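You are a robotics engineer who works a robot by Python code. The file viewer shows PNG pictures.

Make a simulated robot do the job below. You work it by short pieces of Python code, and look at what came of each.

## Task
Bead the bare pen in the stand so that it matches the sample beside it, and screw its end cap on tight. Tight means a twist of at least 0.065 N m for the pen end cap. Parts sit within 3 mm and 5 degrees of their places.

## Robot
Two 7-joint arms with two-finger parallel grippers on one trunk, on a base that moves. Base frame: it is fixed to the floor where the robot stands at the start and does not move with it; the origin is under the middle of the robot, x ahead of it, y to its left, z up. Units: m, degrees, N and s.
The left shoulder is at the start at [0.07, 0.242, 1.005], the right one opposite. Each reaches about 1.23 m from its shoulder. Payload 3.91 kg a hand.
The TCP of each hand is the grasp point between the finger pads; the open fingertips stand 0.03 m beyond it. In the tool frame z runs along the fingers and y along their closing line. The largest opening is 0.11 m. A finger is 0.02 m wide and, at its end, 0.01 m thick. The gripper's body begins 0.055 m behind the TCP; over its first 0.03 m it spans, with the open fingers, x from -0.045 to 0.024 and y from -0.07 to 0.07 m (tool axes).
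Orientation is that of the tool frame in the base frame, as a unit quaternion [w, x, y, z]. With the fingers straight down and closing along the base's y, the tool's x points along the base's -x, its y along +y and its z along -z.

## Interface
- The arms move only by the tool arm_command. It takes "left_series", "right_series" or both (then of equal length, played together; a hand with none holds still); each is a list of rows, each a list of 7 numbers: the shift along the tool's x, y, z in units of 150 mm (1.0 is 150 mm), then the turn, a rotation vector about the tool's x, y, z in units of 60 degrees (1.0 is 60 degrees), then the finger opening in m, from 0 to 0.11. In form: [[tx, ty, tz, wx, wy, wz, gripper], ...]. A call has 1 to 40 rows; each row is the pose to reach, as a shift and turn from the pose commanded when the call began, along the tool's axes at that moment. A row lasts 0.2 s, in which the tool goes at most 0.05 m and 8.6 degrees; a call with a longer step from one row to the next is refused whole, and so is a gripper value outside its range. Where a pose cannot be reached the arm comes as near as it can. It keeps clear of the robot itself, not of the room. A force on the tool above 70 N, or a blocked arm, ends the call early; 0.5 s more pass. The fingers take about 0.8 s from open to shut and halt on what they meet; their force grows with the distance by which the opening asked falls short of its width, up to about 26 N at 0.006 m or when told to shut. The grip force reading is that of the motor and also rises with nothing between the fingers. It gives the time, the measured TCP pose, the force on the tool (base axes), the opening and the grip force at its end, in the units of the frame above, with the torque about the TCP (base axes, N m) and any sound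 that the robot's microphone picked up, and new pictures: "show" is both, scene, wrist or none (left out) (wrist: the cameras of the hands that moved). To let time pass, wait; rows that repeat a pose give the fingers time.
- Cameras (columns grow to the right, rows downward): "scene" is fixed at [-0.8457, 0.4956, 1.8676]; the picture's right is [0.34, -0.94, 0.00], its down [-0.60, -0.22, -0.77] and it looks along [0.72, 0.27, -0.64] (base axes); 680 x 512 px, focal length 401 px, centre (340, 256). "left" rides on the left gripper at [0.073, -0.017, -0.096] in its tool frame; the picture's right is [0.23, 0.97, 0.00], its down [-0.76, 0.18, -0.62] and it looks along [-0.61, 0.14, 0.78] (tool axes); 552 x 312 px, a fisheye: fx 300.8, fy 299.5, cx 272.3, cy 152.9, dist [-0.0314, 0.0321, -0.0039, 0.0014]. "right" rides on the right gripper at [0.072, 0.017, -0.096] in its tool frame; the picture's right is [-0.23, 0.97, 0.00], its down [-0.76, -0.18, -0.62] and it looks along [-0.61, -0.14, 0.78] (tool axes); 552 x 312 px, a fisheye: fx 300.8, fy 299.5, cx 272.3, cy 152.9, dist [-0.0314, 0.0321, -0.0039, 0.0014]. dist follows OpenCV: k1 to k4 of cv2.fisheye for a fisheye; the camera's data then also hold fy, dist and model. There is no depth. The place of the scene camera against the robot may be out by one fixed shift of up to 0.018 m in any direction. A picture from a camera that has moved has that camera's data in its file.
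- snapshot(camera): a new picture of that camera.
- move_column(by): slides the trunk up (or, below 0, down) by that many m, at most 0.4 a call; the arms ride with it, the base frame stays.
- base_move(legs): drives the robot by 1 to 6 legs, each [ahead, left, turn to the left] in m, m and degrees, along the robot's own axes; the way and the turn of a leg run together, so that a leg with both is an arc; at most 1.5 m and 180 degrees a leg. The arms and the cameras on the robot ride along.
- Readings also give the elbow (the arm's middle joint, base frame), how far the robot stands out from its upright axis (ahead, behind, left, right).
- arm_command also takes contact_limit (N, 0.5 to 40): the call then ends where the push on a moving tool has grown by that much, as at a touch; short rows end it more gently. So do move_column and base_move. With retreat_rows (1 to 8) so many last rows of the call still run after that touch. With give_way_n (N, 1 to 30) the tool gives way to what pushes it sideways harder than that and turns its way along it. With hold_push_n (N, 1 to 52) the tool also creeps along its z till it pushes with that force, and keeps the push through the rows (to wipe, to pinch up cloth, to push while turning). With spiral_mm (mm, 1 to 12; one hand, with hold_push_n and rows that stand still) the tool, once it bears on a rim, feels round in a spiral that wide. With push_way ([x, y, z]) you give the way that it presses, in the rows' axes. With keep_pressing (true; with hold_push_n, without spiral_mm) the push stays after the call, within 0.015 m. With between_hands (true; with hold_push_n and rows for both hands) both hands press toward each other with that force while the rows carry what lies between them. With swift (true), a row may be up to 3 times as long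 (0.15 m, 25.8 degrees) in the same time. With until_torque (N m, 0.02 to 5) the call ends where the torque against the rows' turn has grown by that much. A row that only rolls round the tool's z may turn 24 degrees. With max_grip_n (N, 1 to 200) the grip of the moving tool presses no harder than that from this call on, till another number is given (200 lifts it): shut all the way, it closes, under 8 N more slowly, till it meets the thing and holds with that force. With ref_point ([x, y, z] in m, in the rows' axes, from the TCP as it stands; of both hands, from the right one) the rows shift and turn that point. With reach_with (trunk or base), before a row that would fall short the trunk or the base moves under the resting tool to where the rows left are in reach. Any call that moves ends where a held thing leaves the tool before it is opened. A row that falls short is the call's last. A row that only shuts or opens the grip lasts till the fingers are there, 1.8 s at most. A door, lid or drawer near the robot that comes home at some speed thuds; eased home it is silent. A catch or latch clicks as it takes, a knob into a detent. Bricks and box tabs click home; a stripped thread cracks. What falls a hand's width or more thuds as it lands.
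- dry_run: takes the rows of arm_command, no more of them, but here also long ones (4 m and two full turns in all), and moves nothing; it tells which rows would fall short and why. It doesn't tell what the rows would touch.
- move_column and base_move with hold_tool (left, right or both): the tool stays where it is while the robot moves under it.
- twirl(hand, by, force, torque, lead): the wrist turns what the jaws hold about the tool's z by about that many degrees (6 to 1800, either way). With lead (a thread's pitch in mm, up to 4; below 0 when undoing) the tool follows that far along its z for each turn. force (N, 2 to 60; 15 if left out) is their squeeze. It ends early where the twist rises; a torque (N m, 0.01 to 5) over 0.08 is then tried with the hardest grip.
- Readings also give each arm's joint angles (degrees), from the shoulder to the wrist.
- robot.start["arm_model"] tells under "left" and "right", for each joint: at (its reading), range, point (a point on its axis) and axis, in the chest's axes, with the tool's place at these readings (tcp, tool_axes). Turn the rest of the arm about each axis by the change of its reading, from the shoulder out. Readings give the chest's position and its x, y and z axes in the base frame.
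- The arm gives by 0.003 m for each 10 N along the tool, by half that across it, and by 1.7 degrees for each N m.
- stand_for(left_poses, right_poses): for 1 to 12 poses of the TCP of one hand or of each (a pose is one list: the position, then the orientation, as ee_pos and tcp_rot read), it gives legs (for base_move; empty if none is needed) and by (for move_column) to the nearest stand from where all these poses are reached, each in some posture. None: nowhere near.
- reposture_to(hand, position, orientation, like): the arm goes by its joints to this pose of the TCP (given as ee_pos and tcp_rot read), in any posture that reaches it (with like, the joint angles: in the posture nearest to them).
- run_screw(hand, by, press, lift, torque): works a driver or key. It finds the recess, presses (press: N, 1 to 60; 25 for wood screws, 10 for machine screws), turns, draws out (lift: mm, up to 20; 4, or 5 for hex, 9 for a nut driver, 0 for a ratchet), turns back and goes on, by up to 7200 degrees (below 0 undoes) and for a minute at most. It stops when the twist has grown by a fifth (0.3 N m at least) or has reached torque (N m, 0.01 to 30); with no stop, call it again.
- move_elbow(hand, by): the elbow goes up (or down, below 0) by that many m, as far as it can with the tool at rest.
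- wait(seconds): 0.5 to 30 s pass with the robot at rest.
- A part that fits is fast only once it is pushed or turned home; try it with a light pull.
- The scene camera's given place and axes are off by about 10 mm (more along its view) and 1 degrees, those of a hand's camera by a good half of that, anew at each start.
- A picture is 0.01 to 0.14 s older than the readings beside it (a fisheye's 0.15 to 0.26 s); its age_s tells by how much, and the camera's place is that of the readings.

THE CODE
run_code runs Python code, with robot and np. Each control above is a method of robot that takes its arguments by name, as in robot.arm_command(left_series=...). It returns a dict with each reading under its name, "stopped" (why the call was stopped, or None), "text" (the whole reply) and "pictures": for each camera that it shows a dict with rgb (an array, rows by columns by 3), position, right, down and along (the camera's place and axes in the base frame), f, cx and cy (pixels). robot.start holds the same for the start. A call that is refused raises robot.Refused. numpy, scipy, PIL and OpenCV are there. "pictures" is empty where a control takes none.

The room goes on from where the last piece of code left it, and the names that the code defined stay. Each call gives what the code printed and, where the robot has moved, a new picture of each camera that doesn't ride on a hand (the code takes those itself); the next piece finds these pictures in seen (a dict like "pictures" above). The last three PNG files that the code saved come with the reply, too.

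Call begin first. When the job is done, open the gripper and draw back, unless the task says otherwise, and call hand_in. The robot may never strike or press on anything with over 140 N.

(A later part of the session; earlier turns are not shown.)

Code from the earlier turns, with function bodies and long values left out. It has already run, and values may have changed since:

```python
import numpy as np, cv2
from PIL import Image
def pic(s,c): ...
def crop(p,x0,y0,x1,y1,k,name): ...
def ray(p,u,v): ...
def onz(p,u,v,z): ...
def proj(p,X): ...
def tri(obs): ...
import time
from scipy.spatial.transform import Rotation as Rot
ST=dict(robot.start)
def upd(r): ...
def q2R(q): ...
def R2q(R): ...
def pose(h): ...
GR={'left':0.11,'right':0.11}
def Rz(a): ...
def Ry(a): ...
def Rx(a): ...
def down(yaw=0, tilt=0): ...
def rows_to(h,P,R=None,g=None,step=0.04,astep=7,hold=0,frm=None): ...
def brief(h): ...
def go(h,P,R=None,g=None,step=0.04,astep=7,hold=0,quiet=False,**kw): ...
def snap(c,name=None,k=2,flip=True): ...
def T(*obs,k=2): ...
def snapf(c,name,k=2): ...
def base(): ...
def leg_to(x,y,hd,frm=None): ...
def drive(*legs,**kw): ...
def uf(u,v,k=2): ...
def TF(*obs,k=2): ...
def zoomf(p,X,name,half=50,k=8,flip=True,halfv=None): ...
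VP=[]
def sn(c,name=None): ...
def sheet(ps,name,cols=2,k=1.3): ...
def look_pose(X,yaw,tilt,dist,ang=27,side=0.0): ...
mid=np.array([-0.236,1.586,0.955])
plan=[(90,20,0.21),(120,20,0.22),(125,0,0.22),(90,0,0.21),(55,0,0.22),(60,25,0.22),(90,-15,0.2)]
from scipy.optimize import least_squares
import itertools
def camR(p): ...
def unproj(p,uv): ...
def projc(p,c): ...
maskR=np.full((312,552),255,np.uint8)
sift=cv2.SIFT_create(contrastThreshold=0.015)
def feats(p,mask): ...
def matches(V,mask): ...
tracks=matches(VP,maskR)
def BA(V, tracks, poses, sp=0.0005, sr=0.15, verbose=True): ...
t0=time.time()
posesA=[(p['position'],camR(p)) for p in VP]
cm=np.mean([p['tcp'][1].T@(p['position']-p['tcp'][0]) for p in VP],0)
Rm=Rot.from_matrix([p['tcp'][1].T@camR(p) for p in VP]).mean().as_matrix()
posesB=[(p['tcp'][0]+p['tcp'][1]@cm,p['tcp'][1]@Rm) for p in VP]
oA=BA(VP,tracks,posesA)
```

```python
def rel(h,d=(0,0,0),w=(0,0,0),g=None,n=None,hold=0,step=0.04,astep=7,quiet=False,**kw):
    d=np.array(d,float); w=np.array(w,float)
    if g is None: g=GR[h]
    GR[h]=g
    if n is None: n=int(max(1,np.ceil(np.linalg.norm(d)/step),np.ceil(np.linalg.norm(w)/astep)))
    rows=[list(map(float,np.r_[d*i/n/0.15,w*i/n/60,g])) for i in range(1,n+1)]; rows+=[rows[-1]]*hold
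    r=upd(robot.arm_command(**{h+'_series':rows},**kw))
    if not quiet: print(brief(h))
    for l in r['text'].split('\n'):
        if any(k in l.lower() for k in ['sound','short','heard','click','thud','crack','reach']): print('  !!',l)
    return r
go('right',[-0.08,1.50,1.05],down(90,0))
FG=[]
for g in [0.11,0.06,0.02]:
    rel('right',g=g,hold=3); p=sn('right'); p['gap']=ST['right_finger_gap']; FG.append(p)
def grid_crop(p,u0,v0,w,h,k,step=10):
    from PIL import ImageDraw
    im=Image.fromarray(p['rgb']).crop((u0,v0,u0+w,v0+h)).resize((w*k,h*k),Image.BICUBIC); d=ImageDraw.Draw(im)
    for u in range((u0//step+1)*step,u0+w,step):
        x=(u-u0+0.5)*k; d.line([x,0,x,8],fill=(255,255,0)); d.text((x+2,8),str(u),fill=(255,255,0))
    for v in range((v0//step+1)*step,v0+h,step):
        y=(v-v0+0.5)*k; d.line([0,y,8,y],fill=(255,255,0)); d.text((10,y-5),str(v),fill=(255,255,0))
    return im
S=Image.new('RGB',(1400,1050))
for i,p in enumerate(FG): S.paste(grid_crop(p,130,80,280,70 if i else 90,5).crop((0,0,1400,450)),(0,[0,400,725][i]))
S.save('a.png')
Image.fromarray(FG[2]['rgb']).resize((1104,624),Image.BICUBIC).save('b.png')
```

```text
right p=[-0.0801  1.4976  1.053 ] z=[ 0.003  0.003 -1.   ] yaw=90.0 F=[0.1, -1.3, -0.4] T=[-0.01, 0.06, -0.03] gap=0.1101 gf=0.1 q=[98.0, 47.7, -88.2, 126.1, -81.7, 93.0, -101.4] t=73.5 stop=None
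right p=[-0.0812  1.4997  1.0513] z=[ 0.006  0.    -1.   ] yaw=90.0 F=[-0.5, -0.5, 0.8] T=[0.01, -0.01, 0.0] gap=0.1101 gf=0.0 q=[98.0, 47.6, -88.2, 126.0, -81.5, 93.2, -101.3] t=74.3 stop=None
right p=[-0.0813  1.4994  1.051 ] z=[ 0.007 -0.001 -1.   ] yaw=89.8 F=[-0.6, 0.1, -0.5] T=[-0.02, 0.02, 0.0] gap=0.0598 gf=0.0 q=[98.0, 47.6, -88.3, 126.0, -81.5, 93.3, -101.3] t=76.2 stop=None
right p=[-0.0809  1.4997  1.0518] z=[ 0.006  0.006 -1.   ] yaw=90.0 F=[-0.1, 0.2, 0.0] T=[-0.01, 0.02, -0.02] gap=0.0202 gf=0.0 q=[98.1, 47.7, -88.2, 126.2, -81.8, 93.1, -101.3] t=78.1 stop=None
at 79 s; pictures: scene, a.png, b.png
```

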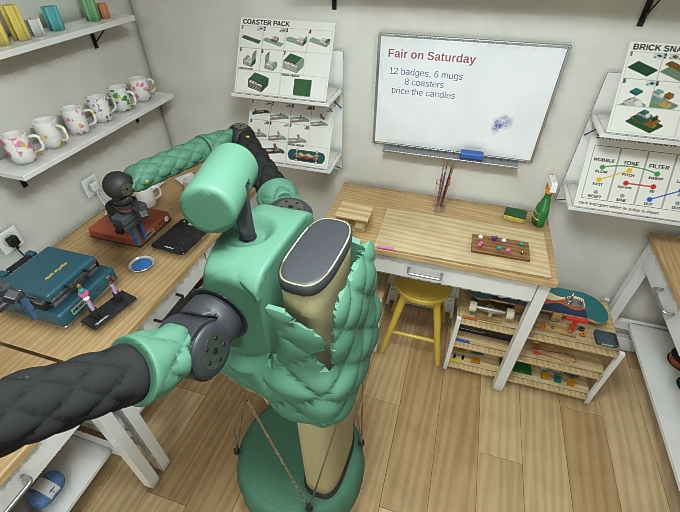

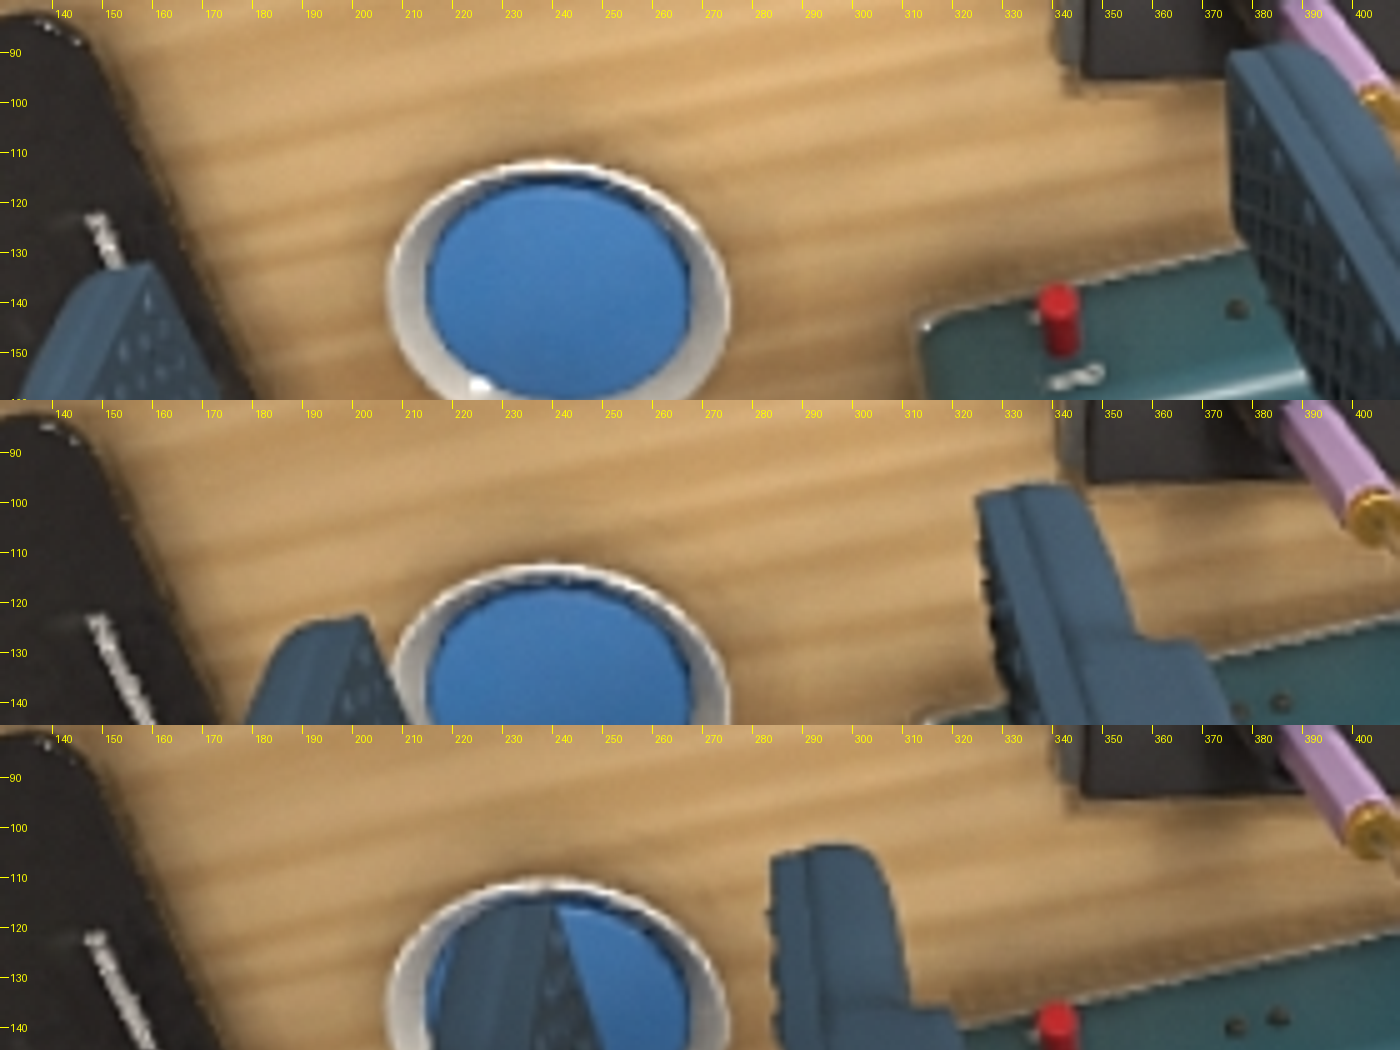

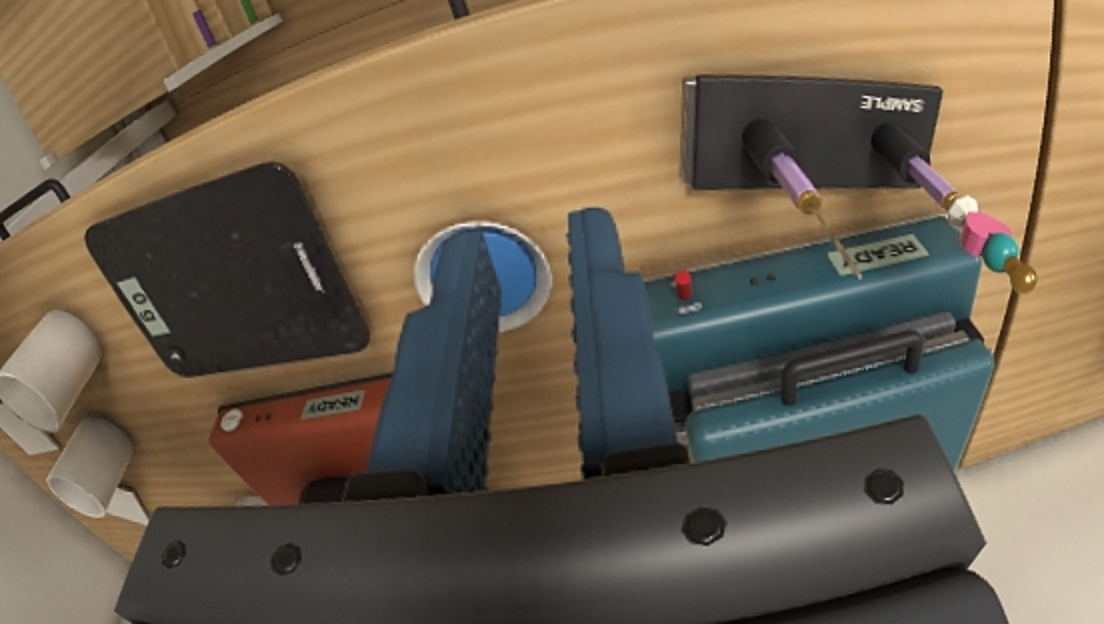

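```python
mount=oA[0].copy()
cR=cm+Rm@(mount[:3]*1e-3); RR=Rm@Rot.from_rotvec(mount[3:],degrees=True).as_matrix()
print(cm,cR)
obsF=[(1,-0.05505,159.7,131.8),(1,0.05505,375.0,90.3),(-1,-0.05505,173.3,158.5),(-1,0.05505,375.8,121.5),(1,-0.0299,202.2,122.3),(1,0.0299,324.5,98.7),(1,-0.0101,240.7,115.2),(1,0.0101,283.6,106.0)]
def rf(x):
    c=x[:3]*1e-3; R_=RR@Rot.from_rotvec(x[3:6],degrees=True).as_matrix()
    X=np.array([[s*x[6]*1e-3,y+np.sign(y)*x[7]*1e-3,0.03] for s,y,u,v in obsF]); uv=np.array([o[2:] for o in obsF])
    return np.r_[((projc(VP[0],(X-c)@R_)-uv)/0.4).ravel(),x[3:6]/0.13,x[7]/0.5]
r=least_squares(rf,np.r_[cR*1e3,0,0,0,8,0]); print(np.round(r.x,2),np.round(r.fun,1))
def shift(a,b,box):
    ga=cv2.cvtColor(a['rgb'],cv2.COLOR_RGB2GRAY).astype(np.float32)[box[1]:box[3],box[0]:box[2]]; gb=cv2.cvtColor(b['rgb'],cv2.COLOR_RGB2GRAY).astype(np.float32)[box[1]:box[3],box[0]:box[2]]
    W=np.eye(2,3,dtype=np.float32); _,W=cv2.findTransformECC(ga,gb,W,cv2.MOTION_TRANSLATION,(3,100,1e-5),None,3); return np.round(W[:,2],2)
ref=FG[2]
for i in range(8):
    p=sn('right'); print(ST['clock'],shift(ref,p,(335,30,480,120)),p['position'],p['along'],ST['right_ee_pos'],ST['chest position'],p['age_s'])
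```

```text
[ 0.07367246  0.01638583 -0.09506507] [ 0.08008688  0.01891048 -0.09329086]
[ 7.944e+01  2.028e+01 -9.468e+01  0.000e+00  2.000e-02  5.000e-02
  9.180e+00  5.500e-01] [ 0.1  0.9 -0.   0.3 -0.3 -0.5  0.6  0.6  1.2  0.4 -0.2 -0.  -0.9 -1.7
 -0.3  0.2  0.   0.1  0.4  1.1]
79.2 [-0.01 -0.  ] [-0.0967  1.4258  1.147 ] [ 0.1451  0.611  -0.7783] [-0.0809, 1.4997, 1.0518] [-0.218, 0.9074, 1.1579] 0.18
79.7 [ 0. -0.] [-0.0967  1.4259  1.147 ] [ 0.1451  0.611  -0.7783] [-0.0809, 1.4997, 1.0518] [-0.218, 0.9074, 1.1579] 0.189
80.2 [ 0.02 -0.01] [-0.0967  1.4259  1.147 ] [ 0.1451  0.611  -0.7783] [-0.0809, 1.4997, 1.0518] [-0.218, 0.9074, 1.1579] 0.198
80.7 [ 0.   -0.02] [-0.0967  1.4259  1.147 ] [ 0.1451  0.611  -0.7783] [-0.0809, 1.4997, 1.0518] [-0.218, 0.9074, 1.1579] 0.174
81.2 [ 0.01 -0.01] [-0.0967  1.4259  1.147 ] [ 0.1451  0.611  -0.7783] [-0.0809, 1.4997, 1.0518] [-0.218, 0.9074, 1.1579] 0.183
81.7 [ 0.   -0.01] [-0.0967  1.4259  1.147 ] [ 0.1451  0.611  -0.7783] [-0.0809, 1.4997, 1.0518] [-0.218, 0.9074, 1.1579] 0.192
82.2 [ 0.02 -0.  ] [-0.0967  1.4259  1.147 ] [ 0.1451  0.611  -0.7783] [-0.0809, 1.4997, 1.0518] [-0.218, 0.9074, 1.1579] 0.167
82.7 [-0.   -0.02] [-0.0967  1.4259  1.147 ] [ 0.1451  0.611  -0.7783] [-0.0809, 1.4997, 1.0518] [-0.218, 0.9074, 1.1579] 0.176
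at 83 s; pictures: scene
```

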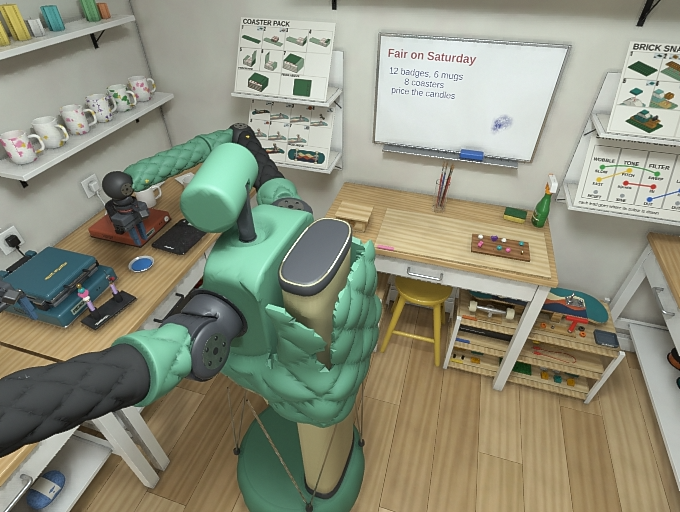

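```python
CAL={'right':dict(cm=cm.copy(),Rm=Rm.copy(),c=np.array([0.0795,0.0201,-0.0946]),R=RR.copy())}
def fix(p,h='right'):
    # returns a copy with calibrated camera pose, and best tool pose
    K=CAL[h]; P1,R1=p['tcp']
    R2=camR(p)@K['Rm'].T
    R=Rot.from_matrix([R1,R2,R2]).mean().as_matrix()
    P2=p['position']-R@K['cm']; P=(P1+P2)/2
    q=dict(p); q['tool']=(P,R); q['position']=P+R@K['c']; Rc=R@K['R']
    q['right'],q['down'],q['along']=Rc[:,0],Rc[:,1],Rc[:,2]; return q
VPf=[fix(p) for p in VP]
posesC=[(p['position'],camR(p)) for p in VPf]
def BAfix(V,tracks,sp=0.0004,sr=0.08):
    # mount fixed; alternate points / poses
    from scipy.sparse import lil_matrix
    nv=len(V); ob=[(k,i,u,v) for k,t in enumerate(tracks) for i,u,v in t]
    K=np.array([o[0] for o in ob]); I=np.array([o[1] for o in ob]); UV=np.array([o[2:] for o in ob])
    X0=np.array([tri([(V[i],u,v) for i,u,v in t])[0] for t in tracks])
    Pp=np.array([p['position'] for p in V]); Rp=np.array([camR(p) for p in V])
    def cams(x):
        dv=x[:6*nv].reshape(nv,6); return Pp+dv[:,:3]*1e-3,Rot.from_rotvec(dv[:,3:],degrees=True).as_matrix()@Rp,dv
    def res(x):
        C,Rc,dv=cams(x); X=x[6*nv:].reshape(-1,3)*1e-3
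        e=(projc(V[0],np.einsum('nji,nj->ni',Rc[I],X[K]-C[I]))-UV)/0.25
        n=np.linalg.norm(e,axis=1,keepdims=True); e=e*np.sqrt(np.log1p(n**2/2)*2)/np.maximum(n,1e-9)
        return np.r_[e.ravel(),(dv/np.r_[[sp*1e3]*3,[sr]*3]).ravel()]
    x=np.r_[np.zeros(6*nv),X0.ravel()*1e3]
    # LM with structured numeric jacobian
    lam=1e-3; r0=res(x); no=len(ob)
    for it in range(60):
        J=np.zeros((len(r0),len(x)))
        for a in range(6):
            dx=np.zeros(len(x)); dx[a:6*nv:6]=1e-4; dr=(res(x+dx)-r0)/1e-4
            J[np.arange(2*no),np.repeat(I,2)*6+a]=dr[:2*no]; idx=np.arange(nv)*6+a; J[2*no+idx,idx]=dr[2*no+idx]
        for a in range(3):
            dx=np.zeros(len(x)); dx[6*nv+a::3]=1e-3; dr=(res(x+dx)-r0)/1e-3
            J[np.arange(2*no),6*nv+np.repeat(K,2)*3+a]=dr[:2*no]
        H=J.T@J; g=J.T@r0
        for tr_ in range(12):
            st=np.linalg.solve(H+lam*np.diag(np.diag(H))+1e-9*np.eye(len(x)),-g); r1=res(x+st)
            if r1@r1<r0@r0: break
            lam*=5
        else: break
        imp=r0@r0-r1@r1; x=x+st; r0=r1; lam=max(lam/5,1e-9)
        if imp<0.01: break
    C,Rc,dv=cams(x); X=x[6*nv:].reshape(-1,3)*1e-3
    e=np.linalg.norm(projc(V[0],np.einsum('nji,nj->ni',Rc[I],X[K]-C[I]))-UV,axis=1)
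    print('med err',np.median(e)); print(np.round(dv,2))
    out=[]
    for p,c,R in zip(V,C,Rc):
        q=dict(p); q['position']=c; q['right'],q['down'],q['along']=R[:,0],R[:,1],R[:,2]; out.append(q)
    return out,X
VPb,Xb=BAfix(VPf,tracks)
def uf13(u,v): return 551-((u%717+0.5)/1.3-0.5),311-((v%405+0.5)/1.3-0.5)
tip0,e=tri([(VPb[i],*uf13(*uv)) for i,uv in enumerate([(461,175),(1164,256),(435,683),(1150,702),(446,264),(1150,233),(431,641),(1172,676)])]); print(tip0,e)
col0,e=tri([(VPb[i],*uf13(*uv)) for i,uv in enumerate([(468,276),(1159,329),(430,752),(1135,740),(429,309),(1137,278),(430,716),(1145,696)])]); print(col0,e)
def multi(ps,X,name,half=14,k=12,cols=4,marks=None,halfv=None):
    from PIL import ImageDraw
    halfv=halfv or half
    W=2*half*k; H=2*halfv*k; S=Image.new('RGB',(W*cols,H*((len(ps)+cols-1)//cols))); org=[]
    for i,p in enumerate(ps):
        u,v=proj(p,X); u0=int(round(u))-half; v0=int(round(v))-halfv
        im=grid_crop(p,u0,v0,2*half,2*halfv,k,step=5 if half<25 else 10); d=ImageDraw.Draw(im)
        for M in (marks if marks is not None else [X]):
            a,b=proj(p,M); a=(a-u0+0.5)*k; b=(b-v0+0.5)*k; d.ellipse([a-2,b-2,a+2,b+2],fill=(255,0,0))
        S.paste(im,((i%cols)*W,(i//cols)*H)); org.append((u0,v0))
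    S.save(name); return org
multi(VPb,tip0,'a.png'); multi(VPb,col0,'b.png')
```

```text
med err 0.16105134081458547
[[ 0.22  0.   -0.22 -0.06 -0.04  0.03]
 [-0.27 -0.53 -0.39  0.02  0.02 -0.07]
 [-0.7   0.37 -0.39  0.03 -0.03 -0.05]
 [ 0.27  0.32  0.39  0.08  0.08 -0.03]
 [ 0.24  0.38  0.73 -0.01  0.01 -0.  ]
 [-0.18 -0.07 -0.18 -0.06 -0.04  0.04]
 [ 0.1   0.04  0.02 -0.03 -0.01 -0.02]
 [ 0.35 -0.47  0.06 -0.    0.01  0.08]]
[-0.19896717  1.57337667  0.96744749] [array([0.5, 0.1]), array([-0.6,  0.2]), array([ 0.2, -0.6]), array([-0.3, -0.5]), array([-0.4, -0.6]), array([-0. ,  0.5]), array([0.6, 0.5]), array([0.9, 0.1])]
[-0.1990665   1.57402703  0.90732239] [array([ 0.5, -0.3]), array([0.6, 0.3]), array([ 0.2, -0.5]), array([-1. ,  0.2]), array([-0.7,  0.5]), array([ 0.2, -1.2]), array([0.7, 0.8]), array([-0.5, -0.9])]
at 83 s; pictures: a.png, b.png
```

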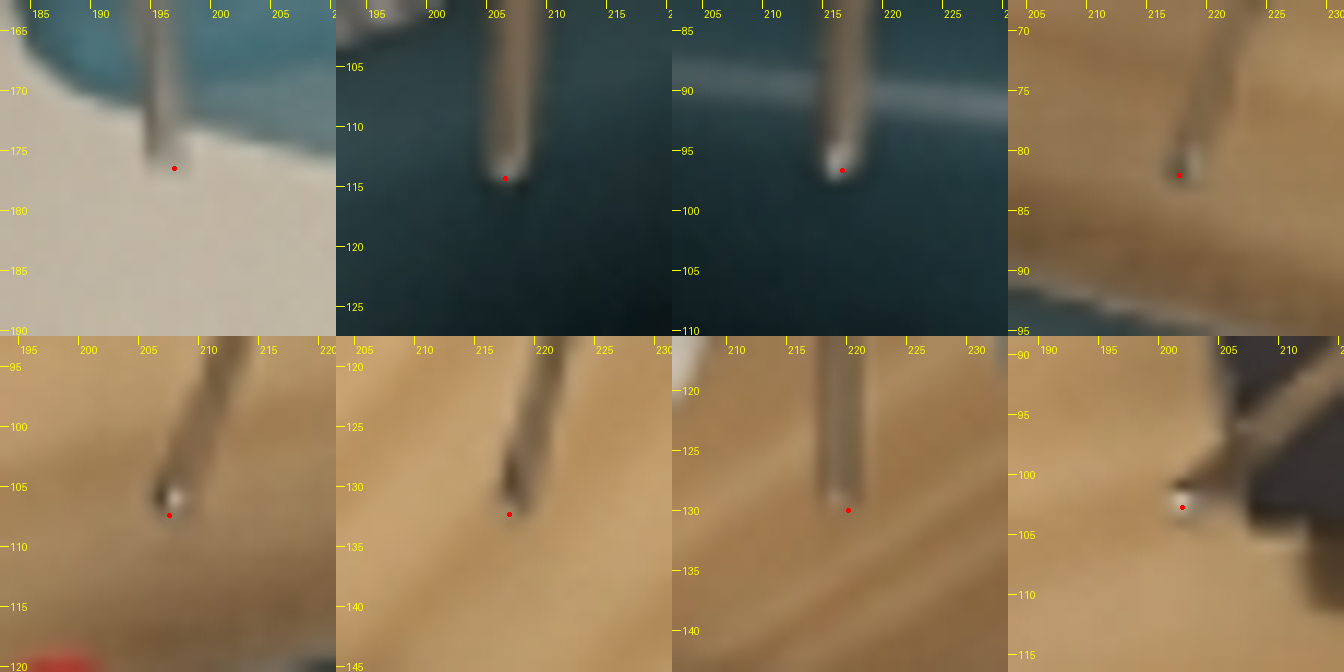

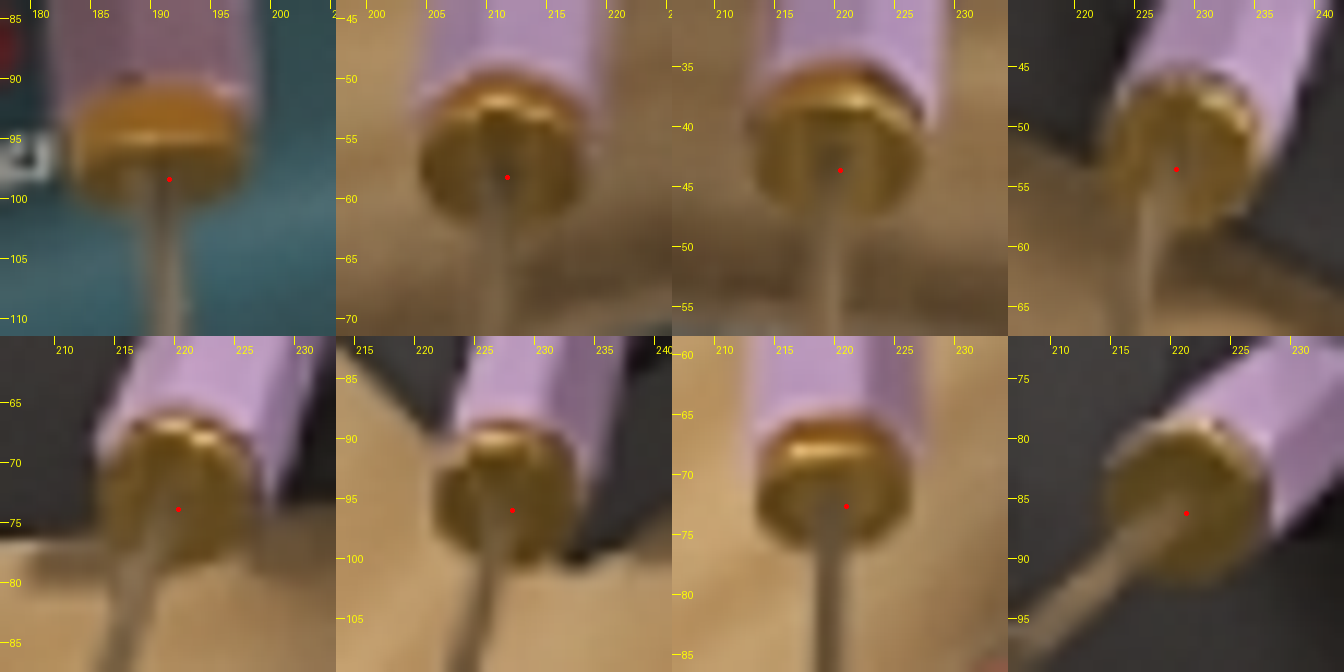

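```python
tipW,e=tri([(VPb[i],*uv) for i,uv in enumerate([(196.3,176.3),(206.5,114.0),(216.3,96.8),(218.2,81.5),(207.8,106.7),(218.4,131.6),(219.2,129.6),(202.2,102.4)])]); print(tipW,np.array(e).tolist())
colW,e=tri([(VPb[i],*uv) for i,uv in enumerate([(190.7,98.0),(211.3,57.6),(220.3,42.7),(228.9,52.9),(220.0,73.2),(227.2,95.2),(219.7,72.5),(221.3,85.9)])]); print(colW,np.array(e).tolist())
o=multi(VPb,[-0.2875,1.589,0.945],'a.png',half=28,halfv=50,k=6,marks=[])
print(o)
```

```text
[-0.19894852  1.57309808  0.9671931 ] [[0.5, -0.1], [0.0, -0.2], [0.5, -0.7], [-0.3, 0.1], [-0.3, 0.2], [-0.7, 0.4], [0.7, 0.1], [-0.2, -0.1]]
[-0.19888223  1.57319967  0.90721428] [[0.3, 0.0], [-0.1, -0.0], [0.2, 0.1], [-0.2, -0.3], [-0.1, -0.1], [0.2, 0.4], [0.5, -0.2], [-0.4, -0.5]]
[(290, 79), (304, 32), (292, 56), (291, 73), (305, 37), (286, 4), (294, 9), (306, 43)]
at 83 s; pictures: a.png
```

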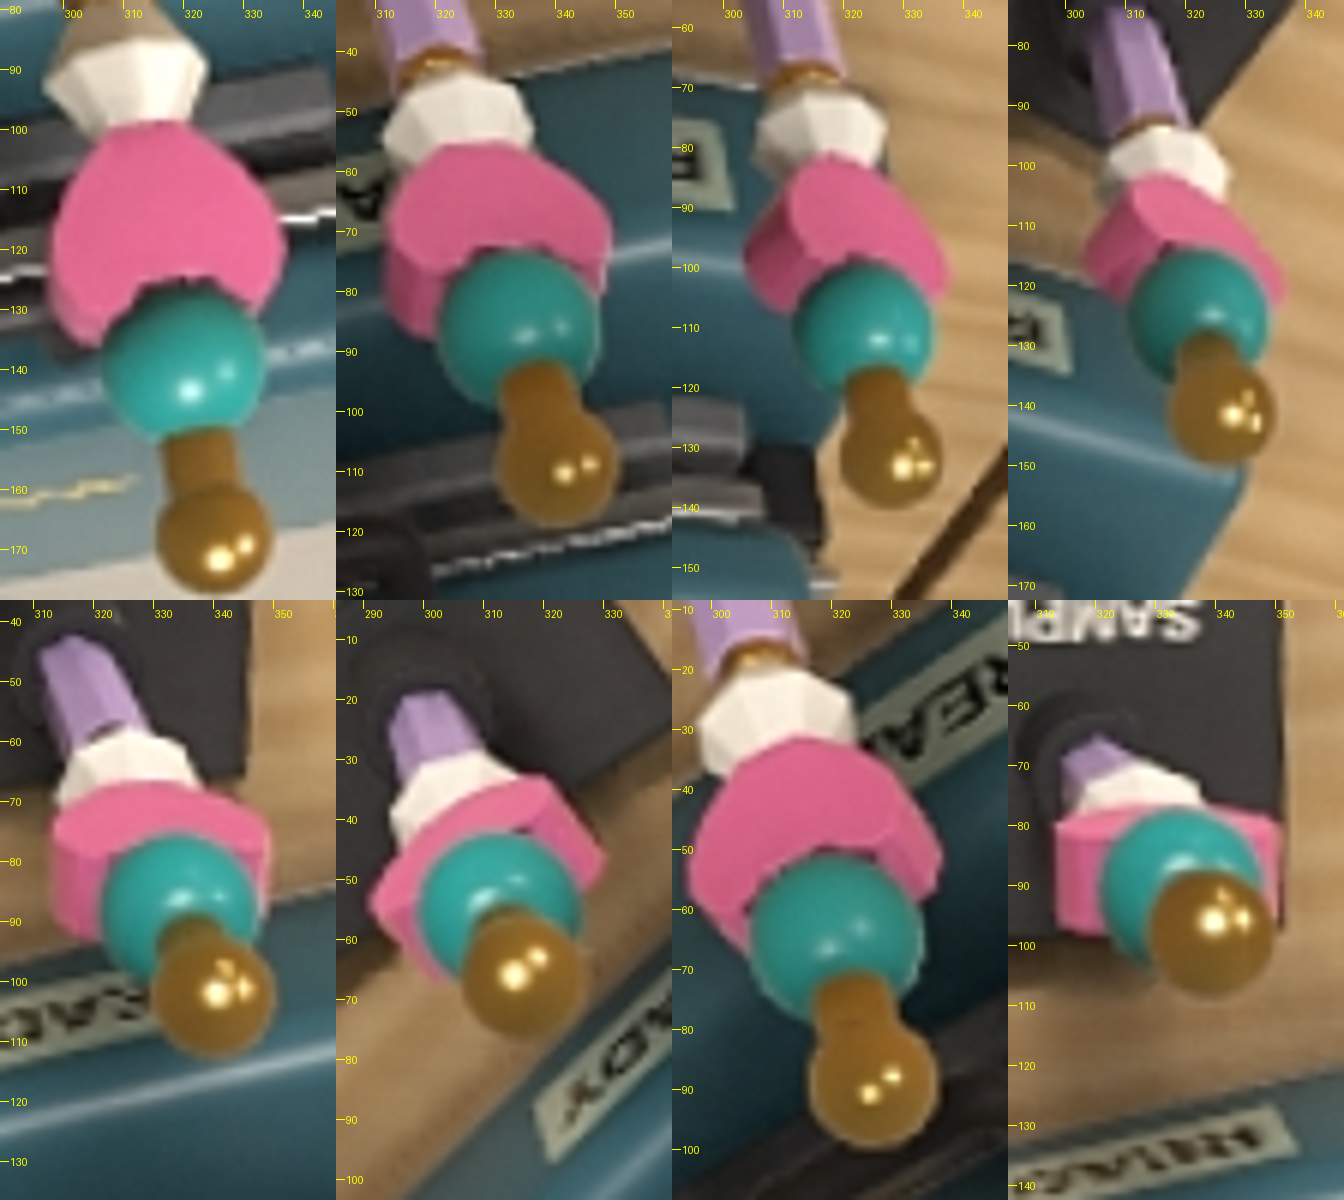

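```python
def sh(pts,ps,o,W,H,k,cols=4):
    ob=[]
    for x,y in pts:
        i=int(y//H)*cols+int(x//W); ob.append((ps[i],o[i][0]+(x%W)/k-0.5,o[i][1]+(y%H)/k-0.5))
    X,e=tri(ob); print(np.round(X,4),np.array(e).tolist()); return X
f=lambda pts: sh(pts,VPb,o,336,600,6)
capS=f([(215,536),(557,465),(892,456),(1221,410),(213,996),(524,977),(873,1082),(1212,934)])
tealS=f([(183,362),(519,330),(863,330),(1198,316),(179,910),(500,910),(836,938),(1180,887)])
hl=f([(50,232),(385,228),(787,205),(1126,210),(52,826),(371,900),(688,858),(1056,825)])
hr=f([(287,243),(613,235),(949,272),(1286,296),(272,825),(545,778),(1281,825)])
print(np.degrees(np.arctan2(*(hl-hr)[1::-1])),np.linalg.norm(hl-hr))
print('pens line',np.degrees(np.arctan2(*(tipW-capS)[1::-1])),np.linalg.norm((tipW-capS)[:2]))
def ortho(p,C,half=0.06,res=0.0003,az=0,vertical=False):
    n=int(2*half/res); a=(np.arange(n)-n/2+0.5)*res; A,B=np.meshgrid(a,a)
    ex=Rz(az)@[1,0,0]; ey=np.array([0,0,1.]) if vertical else Rz(az)@[0,1,0]
    X=np.array(C)+A[...,None]*ex-B[...,None]*ey
    uv=projc(p,(X.reshape(-1,3)-p['position'])@camR(p)).reshape(n,n,2).astype(np.float32)
    return cv2.remap(p['rgb'],uv[...,0],uv[...,1],cv2.INTER_CUBIC)
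Image.fromarray(np.hstack([ortho(VPb[4],[-0.245,1.58,0.818],0.12,0.0004),ortho(VPb[7],[-0.245,1.58,0.818],0.12,0.0004)])).save('a.png')
```

```text
[-0.2874  1.5859  0.9739] [[-0.1, -0.2], [-0.1, -0.1], [0.1, 0.2], [-0.1, 0.4], [-0.1, -0.1], [-0.3, 0.0], [0.6, 0.1], [-0.2, -0.4]]
[-0.2874  1.5857  0.9529] [[0.0, -0.3], [-0.3, -0.2], [0.4, 0.2], [-0.0, 0.3], [-0.2, -0.0], [-0.5, 0.0], [0.2, 0.1], [0.1, 0.2]]
[-0.2751  1.5792  0.9375] [[0.7, 1.2], [0.6, -1.3], [-0.3, -0.6], [-0.1, -3.2], [0.2, 0.5], [0.8, 0.1], [1.3, 2.0], [0.0, 0.7]]
[-0.3018  1.5821  0.9422] [[-0.0, 0.3], [-0.0, -1.1], [0.6, 0.4], [0.4, -0.9], [-0.3, 0.6], [1.1, 1.1], [-0.4, -0.2]]
-6.238273801131096 0.027312495129894362
pens line -8.261227405718998 0.08940250834860969
at 83 s; pictures: a.png
```

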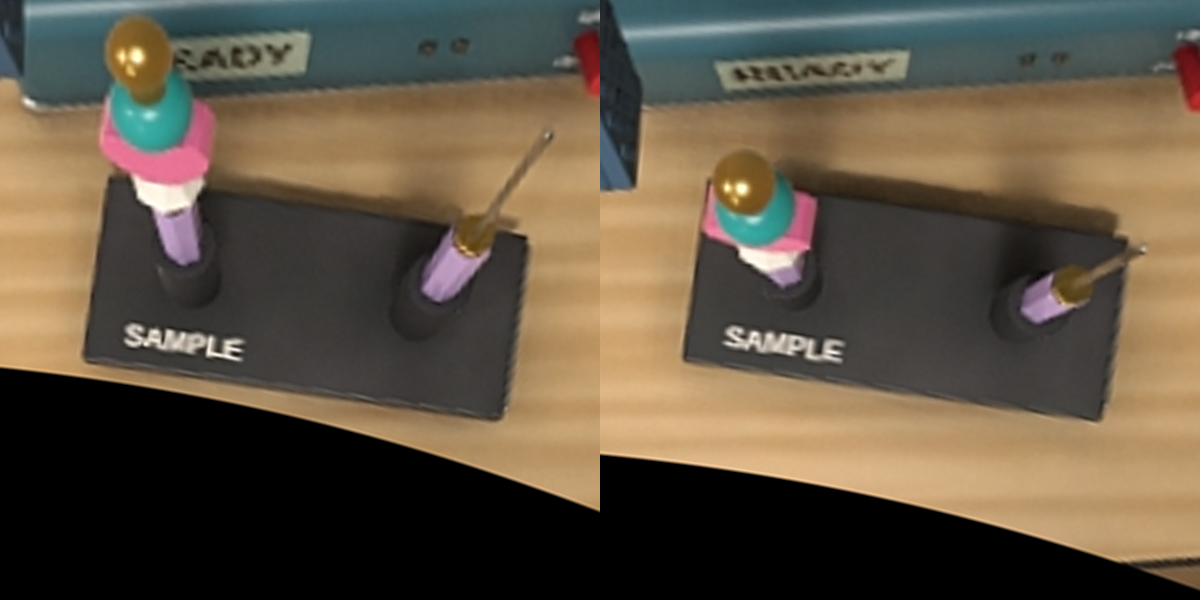

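```python
YAW=-8.1
rows=rows_to('right',[-0.199,1.573,1.04],down(YAW))
print(robot.dry_run(right_series=rows)['text'])
go('right',[-0.199,1.573,1.04],down(YAW))
go('right',[-0.199,1.573,1.02],down(YAW),g=0.03,hold=2)
w0=fix(sn('right','a.png'))
print(proj(w0,tipW),proj(w0,colW),w0['tool'][0])
multi([w0],tipW,'b.png',half=40,k=10,cols=1,marks=[tipW,colW],halfv=55)
```

```text
every row is in reach
right p=[-0.1961  1.5717  1.0371] z=[-0.008 -0.005 -1.   ] yaw=-7.9 F=[-0.9, 0.0, -0.2] T=[0.01, 0.0, 0.0] gap=0.0202 gf=0.1 q=[100.9, 33.1, -93.8, 112.8, -80.9, 87.9, -2.7] t=86.2 stop=None
right p=[-0.1982  1.5729  1.0207] z=[ 0.004 -0.002 -1.   ] yaw=-7.9 F=[0.2, -0.2, -0.3] T=[0.02, 0.0, 0.02] gap=0.0295 gf=0.1 q=[100.0, 32.6, -94.5, 112.7, -82.2, 87.5, -2.4] t=87.1 stop=None
[267.0027547  101.76298743] [268.36806156  63.15689707] [-0.19851218  1.5731083   1.02119752]
at 88 s; pictures: scene, a.png, b.png
```

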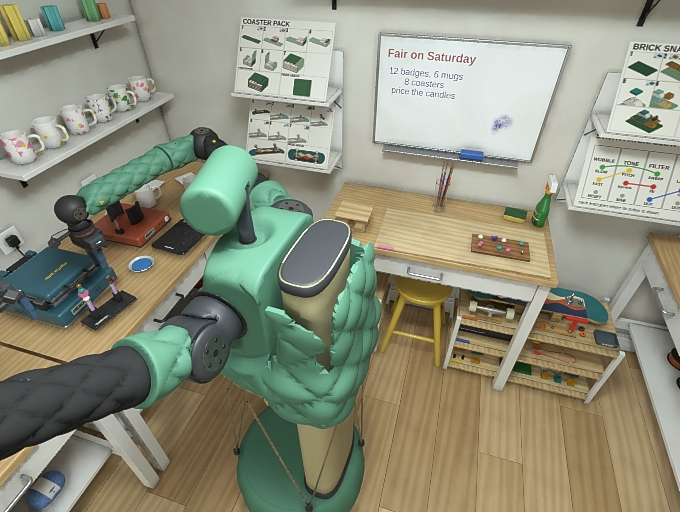

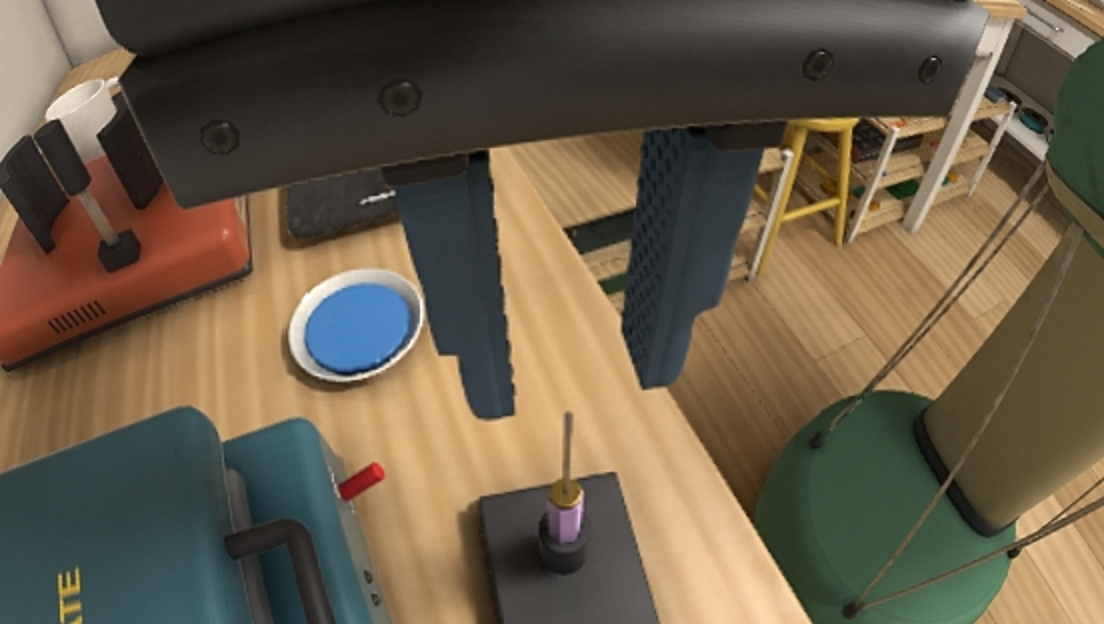

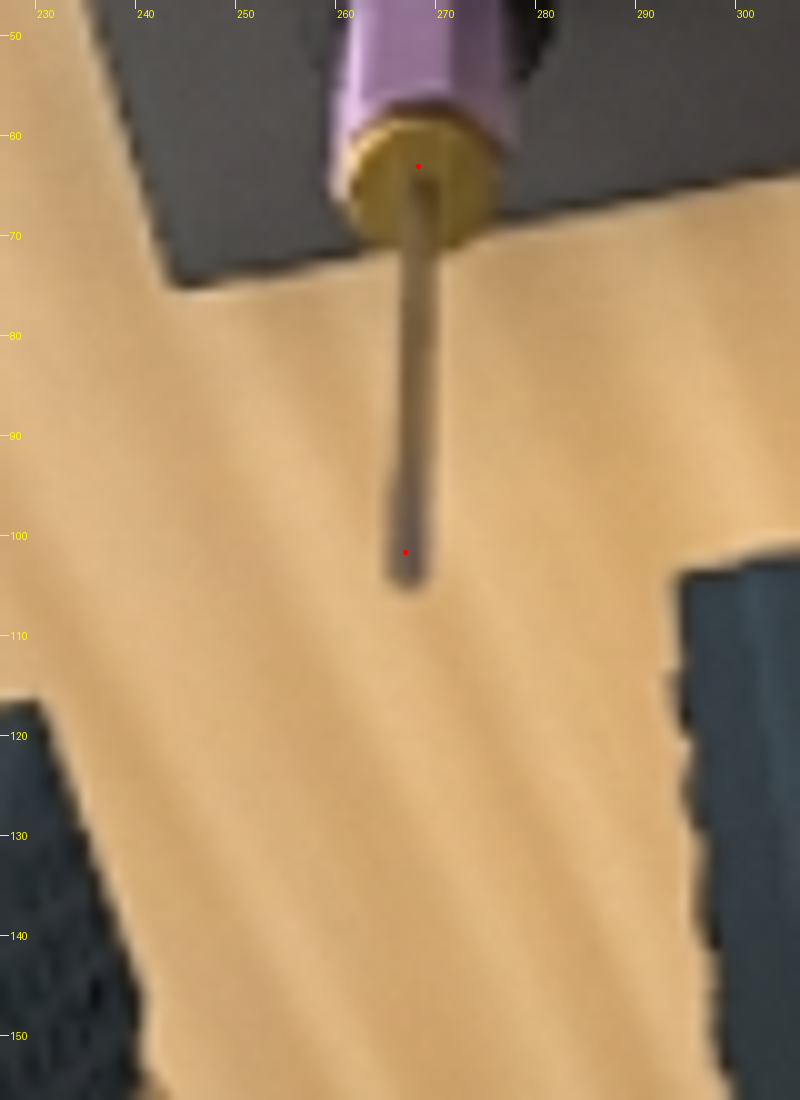

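```python
def lookL(X,yaw,tilt,dist,ang=30,side=0.0):
    R=down(yaw,tilt); c=np.array([0.073,-0.017,-0.096])
    d=np.array([-np.sin(np.radians(ang)),0.12+side,np.cos(np.radians(ang))]); d/=np.linalg.norm(d)
    return np.array(X)-R@(c+d*dist),R
PL,RL=lookL(tipW,82,75,0.21)
print(PL,PL+RL@[0.073,-0.017,-0.096],[PL+RL@[0,s*0.07,0.03] for s in (1,-1)])
print(brief('left'))
P1=PL+[-0.2,-0.08,0.08]
r1=rows_to('left',P1,RL); print(robot.dry_run(left_series=r1)['text'])
print(robot.dry_run(left_series=r1+rows_to('left',PL,RL)[-1:])['text'])
print(robot.stand_for(left_poses=[list(PL)+R2q(RL)],right_poses=[[-0.199,1.573,1.0]+R2q(down(YAW))]))
```

```text
[-0.2035006   1.48307868  0.95889422] [-0.20220092  1.37017637  0.91322826] [array([-0.26878644,  1.52151656,  0.95112965]), array([-0.13014891,  1.50203233,  0.95112965])]
left p=[-0.5633  1.4189  1.1491] z=[-0.004 -0.004 -1.   ] yaw=90.2 F=[0.2, 0.6, -0.3] T=[0.0, 0.0, -0.01] gap=0.1099 gf=0.0 q=[-11.9, 121.8, 25.1, 132.2, 120.1, -77.2, 49.4] t=87.6 stop=None
left hand would fall short: row 4, 5, 6, 7, 8, 9, 10, 11 (row 4: joint 4 at its end (1 is at the shoulder); short by 0.008 m and 3.0 degrees; the last pose is in reach with the trunk moved by 0.25 m; with reach_with the robot looks for a place from which the rows are in reach)
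left hand would fall short: row 4, 5, 6, 7, 8, 9, 10, 11, 12 (row 4: joint 4 at its end (1 is at the shoulder); short by 0.008 m and 3.0 degrees; another posture of the arm reaches the last pose; with reach_with the robot looks for a place from which the rows are in reach)
{'stopped': None, 'text': 'legs: []\nby: 0.0', 'legs': [], 'by': 0.0, 'pictures': {}}
at 88 s; pictures: scene
```

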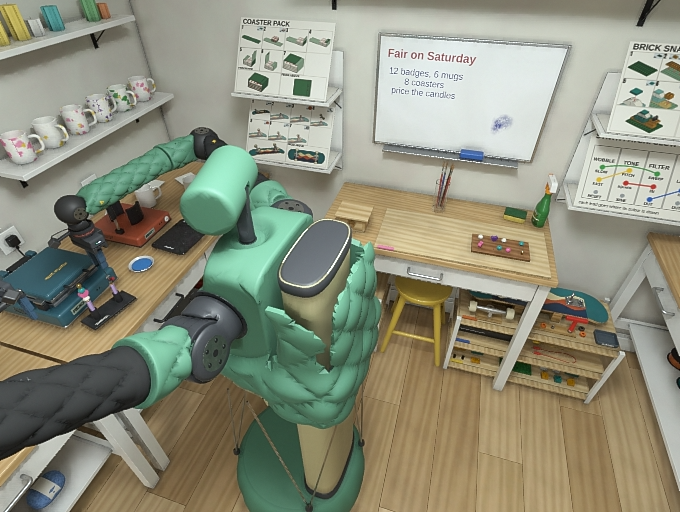

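```python
rel('right',(0,0,-0.08))
r=drive(leg_to(-0.18,0.77,90))
go('right',[-0.199,1.573,1.10],down(YAW))
print(brief('left'))
P1=PL+[-0.05,-0.03,0.08]
r1=rows_to('left',P1,RL); print(robot.dry_run(left_series=r1)['text'])
print(robot.dry_run(left_series=r1+rows_to('left',PL,RL)[-1:])['text'])
```

```text
right p=[-0.2012  1.5706  1.1014] z=[ 0.004 -0.002 -1.   ] yaw=-7.9 F=[-1.1, 0.0, -0.3] T=[-0.01, 0.01, -0.02] gap=0.0295 gf=0.0 q=[104.4, 32.3, -91.1, 111.1, -76.6, 91.7, -3.2] t=88.4 stop=None
base [-0.1845  0.7742 90.6   ] None [0.733, 0.27, 0.795, 0.573] 90.3
right p=[-0.2001  1.5699  1.1002] z=[ 0.     0.002 -1.   ] yaw=-8.0 F=[-0.1, 0.1, -0.7] T=[0.05, 0.05, 0.0] gap=0.0295 gf=0.0 q=[102.9, 25.1, -92.0, 92.4, -78.7, 92.8, -14.2] t=92.2 stop=None
left p=[-0.5337  1.2892  1.1504] z=[-0.001 -0.004 -1.   ] yaw=90.8 F=[-0.8, 0.4, 0.8] T=[-0.03, -0.04, 0.02] gap=0.1099 gf=0.0 q=[-11.8, 121.8, 25.1, 132.2, 120.1, -77.2, 49.5] t=92.2 stop=None
every row is in reach
left hand would fall short: row 12 (row 12: joint 1, 2 at its end (1 is at the shoulder); short by 0.076 m and 0.0 degrees; another posture of the arm reaches the last pose; with reach_with the robot looks for a place from which the rows are in reach)
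at 92 s; pictures: scene
```

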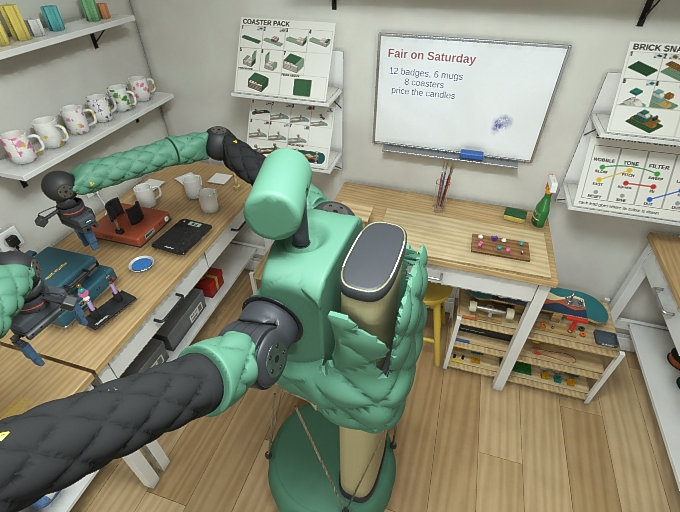

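```python
AM=robot.start['arm_model']
def fk(h,q,world=True,pts=False):
    m=AM[h]; R=np.eye(3); t=np.zeros(3); J=[]
    for i in range(7):
        a=np.array(m['axis'][i]); a/=np.linalg.norm(a); c=np.array(m['point'][i])
        J.append(R@c+t)
        Ri=Rot.from_rotvec(a*np.radians(q[i]-m['at'][i])).as_matrix()
        t=R@(c-Ri@c)+t; R=R@Ri
    P=R@np.array(m['tcp'])+t; Rt=R@np.array(m['tool_axes']).T
    if world:
        C=np.array(ST['chest position']); A=np.array(ST['chest axes']).T
        P=C+A@P; Rt=A@Rt; J=[C+A@j for j in J]
    return (P,Rt,np.array(J)) if pts else (P,Rt)
print(fk('left',ST['left_joint angles'])[0],ST['left_ee_pos'])
def ik(h,P,R,q0,w=0.002):
    rg=np.array(AM[h]['range'])
    def f(q):
        p,r=fk(h,q); return np.r_[(p-P)*1000,Rot.from_matrix(r@R.T).as_rotvec(degrees=True)*3,w*(q-q0)]
    r=least_squares(f,np.clip(q0,rg[:,0]+2,rg[:,1]-2),bounds=(rg[:,0]+1,rg[:,1]-1))
    return r.x,np.linalg.norm(r.fun[:6])
rng=np.random.default_rng(0); rg=np.array(AM['left']['range'])
for i in range(25):
    q,e=ik('left',PL,RL,rng.uniform(rg[:,0],rg[:,1]))
    if e<0.5: print(np.round(q),np.round(fk('left',q,pts=True)[2][3],2))
```

```text
[-0.52983965  1.28336664  1.15703156] [-0.5337, 1.2892, 1.1504]
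[  7. -22. -14. 129. -15. -63. -10.] [-0.21  0.94  0.66]
[ 47.  32. -63. 129.  -8. -81.  65.] [-0.69  1.2   0.84]
[ 77.  37. -95. 129.  -2. -83.  92.] [-0.73  1.28  1.05]
[  7. -22. -14. 129. -15. -63. -10.] [-0.21  0.94  0.66]
[ 114.   22. -135.  129.    8.  -81.  130.] [-0.6   1.32  1.34]
[ 26.  18. -40. 129. -13. -76.  39.] [-0.57  1.1   0.7 ]
[  7. -20. -15. 129. -15. -64.  -7.] [-0.23  0.94  0.66]
[  86.   36. -105.  129.    1.  -83.  100.] [-0.72  1.3   1.11]
at 92 s; pictures: none, as the robot has not moved
```

```python
Pp=np.array([-0.42,1.42,1.12])
q,e=ik('left',Pp,RL,np.array([86,40,-100,129,0,-83,95.])); print(np.round(q),e,fk('left',q,pts=True)[2][3])
q0=np.array(ST['left_joint angles'])
for s in np.linspace(0,1,9):
    P_,R_,J=fk('left',q0+(q-q0)*s,pts=True); print(np.round(P_,2),np.round(J[3],2),np.round(J[5],2))
try:
    r=upd(robot.reposture_to(hand='left',position=list(map(float,Pp)),orientation=list(map(float,R2q(RL))),like=list(map(float,q)))); print(brief('left'))
except robot.Refused as ex: print('refused',ex)
```

```text
[ 121.   66. -122.  143.   17.  -63.   95.] 6.0808578642267745 [-0.90482968  1.0666552   1.26875029]
[-0.53  1.28  1.16] [-0.88  0.93  1.44] [-0.53  1.28  1.35]
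[-0.62  1.28  1.14] [-0.91  0.86  1.39] [-0.61  1.25  1.33]
[-0.67  1.29  1.11] [-0.94  0.82  1.32] [-0.66  1.23  1.29]
[-0.68  1.31  1.08] [-0.96  0.81  1.24] [-0.67  1.22  1.25]
[-0.65  1.34  1.05] [-0.97  0.85  1.18] [-0.64  1.23  1.21]
[-0.6   1.38  1.05] [-0.96  0.91  1.15] [-0.59  1.24  1.18]
[-0.53  1.41  1.06] [-0.95  0.97  1.15] [-0.54  1.25  1.17]
[-0.47  1.42  1.09] [-0.93  1.03  1.2 ] [-0.48  1.25  1.17]
[-0.42  1.43  1.12] [-0.9   1.07  1.27] [-0.45  1.24  1.17]
left p=[-0.4208  1.4208  1.1193] z=[ 0.132  0.957 -0.259] yaw=82.2 F=[0.4, 0.3, 0.2] T=[-0.01, 0.01, 0.0] gap=0.1099 gf=0.1 q=[115.6, 66.6, -114.7, 144.6, 17.0, -65.9, 93.2] t=101.0 stop=None
at 101 s; pictures: scene
```

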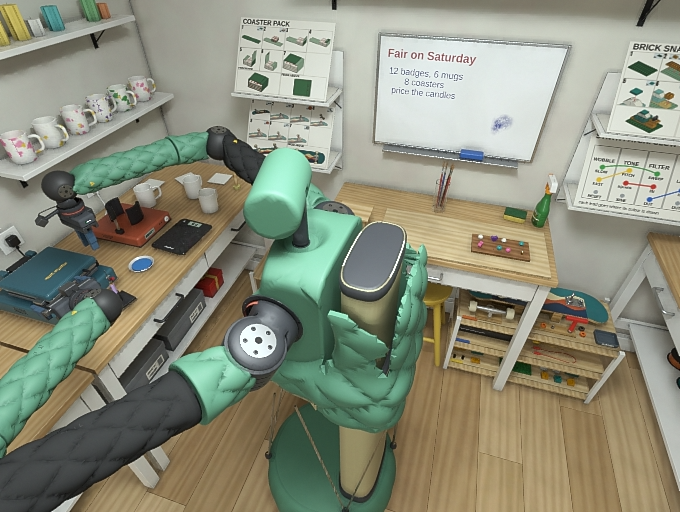

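```python
P1=PL+[0,-0.04,0.04]
r1=rows_to('left',P1,RL); print(robot.dry_run(left_series=r1)['text'])
go('left',P1,RL)
go('left',PL+[0,-0.01,0],RL)
print(ST['left_elbow'])
go('right',[-0.199,1.573,1.02],down(YAW))
l0=sn('left','a.png')
print(proj(l0,tipW))
multi([l0],tipW,'b.png',half=40,k=10,cols=1,marks=[tipW,colW],halfv=55)
```

```text
every row is in reach
left p=[-0.2041  1.4391  0.9971] z=[ 0.137  0.955 -0.261] yaw=81.8 F=[-0.2, 0.6, 0.4] T=[-0.01, 0.04, 0.03] gap=0.1099 gf=0.1 q=[99.1, 33.5, -113.5, 135.6, 6.9, -88.4, 108.4] t=103.0 stop=None
left p=[-0.203   1.4752  0.9589] z=[ 0.138  0.958 -0.253] yaw=81.8 F=[-0.4, 0.1, 0.3] T=[-0.02, 0.01, 0.01] gap=0.1099 gf=0.1 q=[96.0, 32.7, -115.9, 130.1, 2.1, -84.8, 109.5] t=104.0 stop=None
[-0.6953, 1.3096, 1.1951]
right p=[-0.1995  1.5721  1.0193] z=[ 0.     0.002 -1.   ] yaw=-8.0 F=[0.3, 0.4, 0.7] T=[-0.01, -0.02, 0.01] gap=0.0295 gf=0.1 q=[97.9, 25.4, -94.5, 94.3, -83.6, 88.2, -13.1] t=105.1 stop=None
[276.95792083 109.64611054]
at 106 s; pictures: scene, a.png, b.png
```

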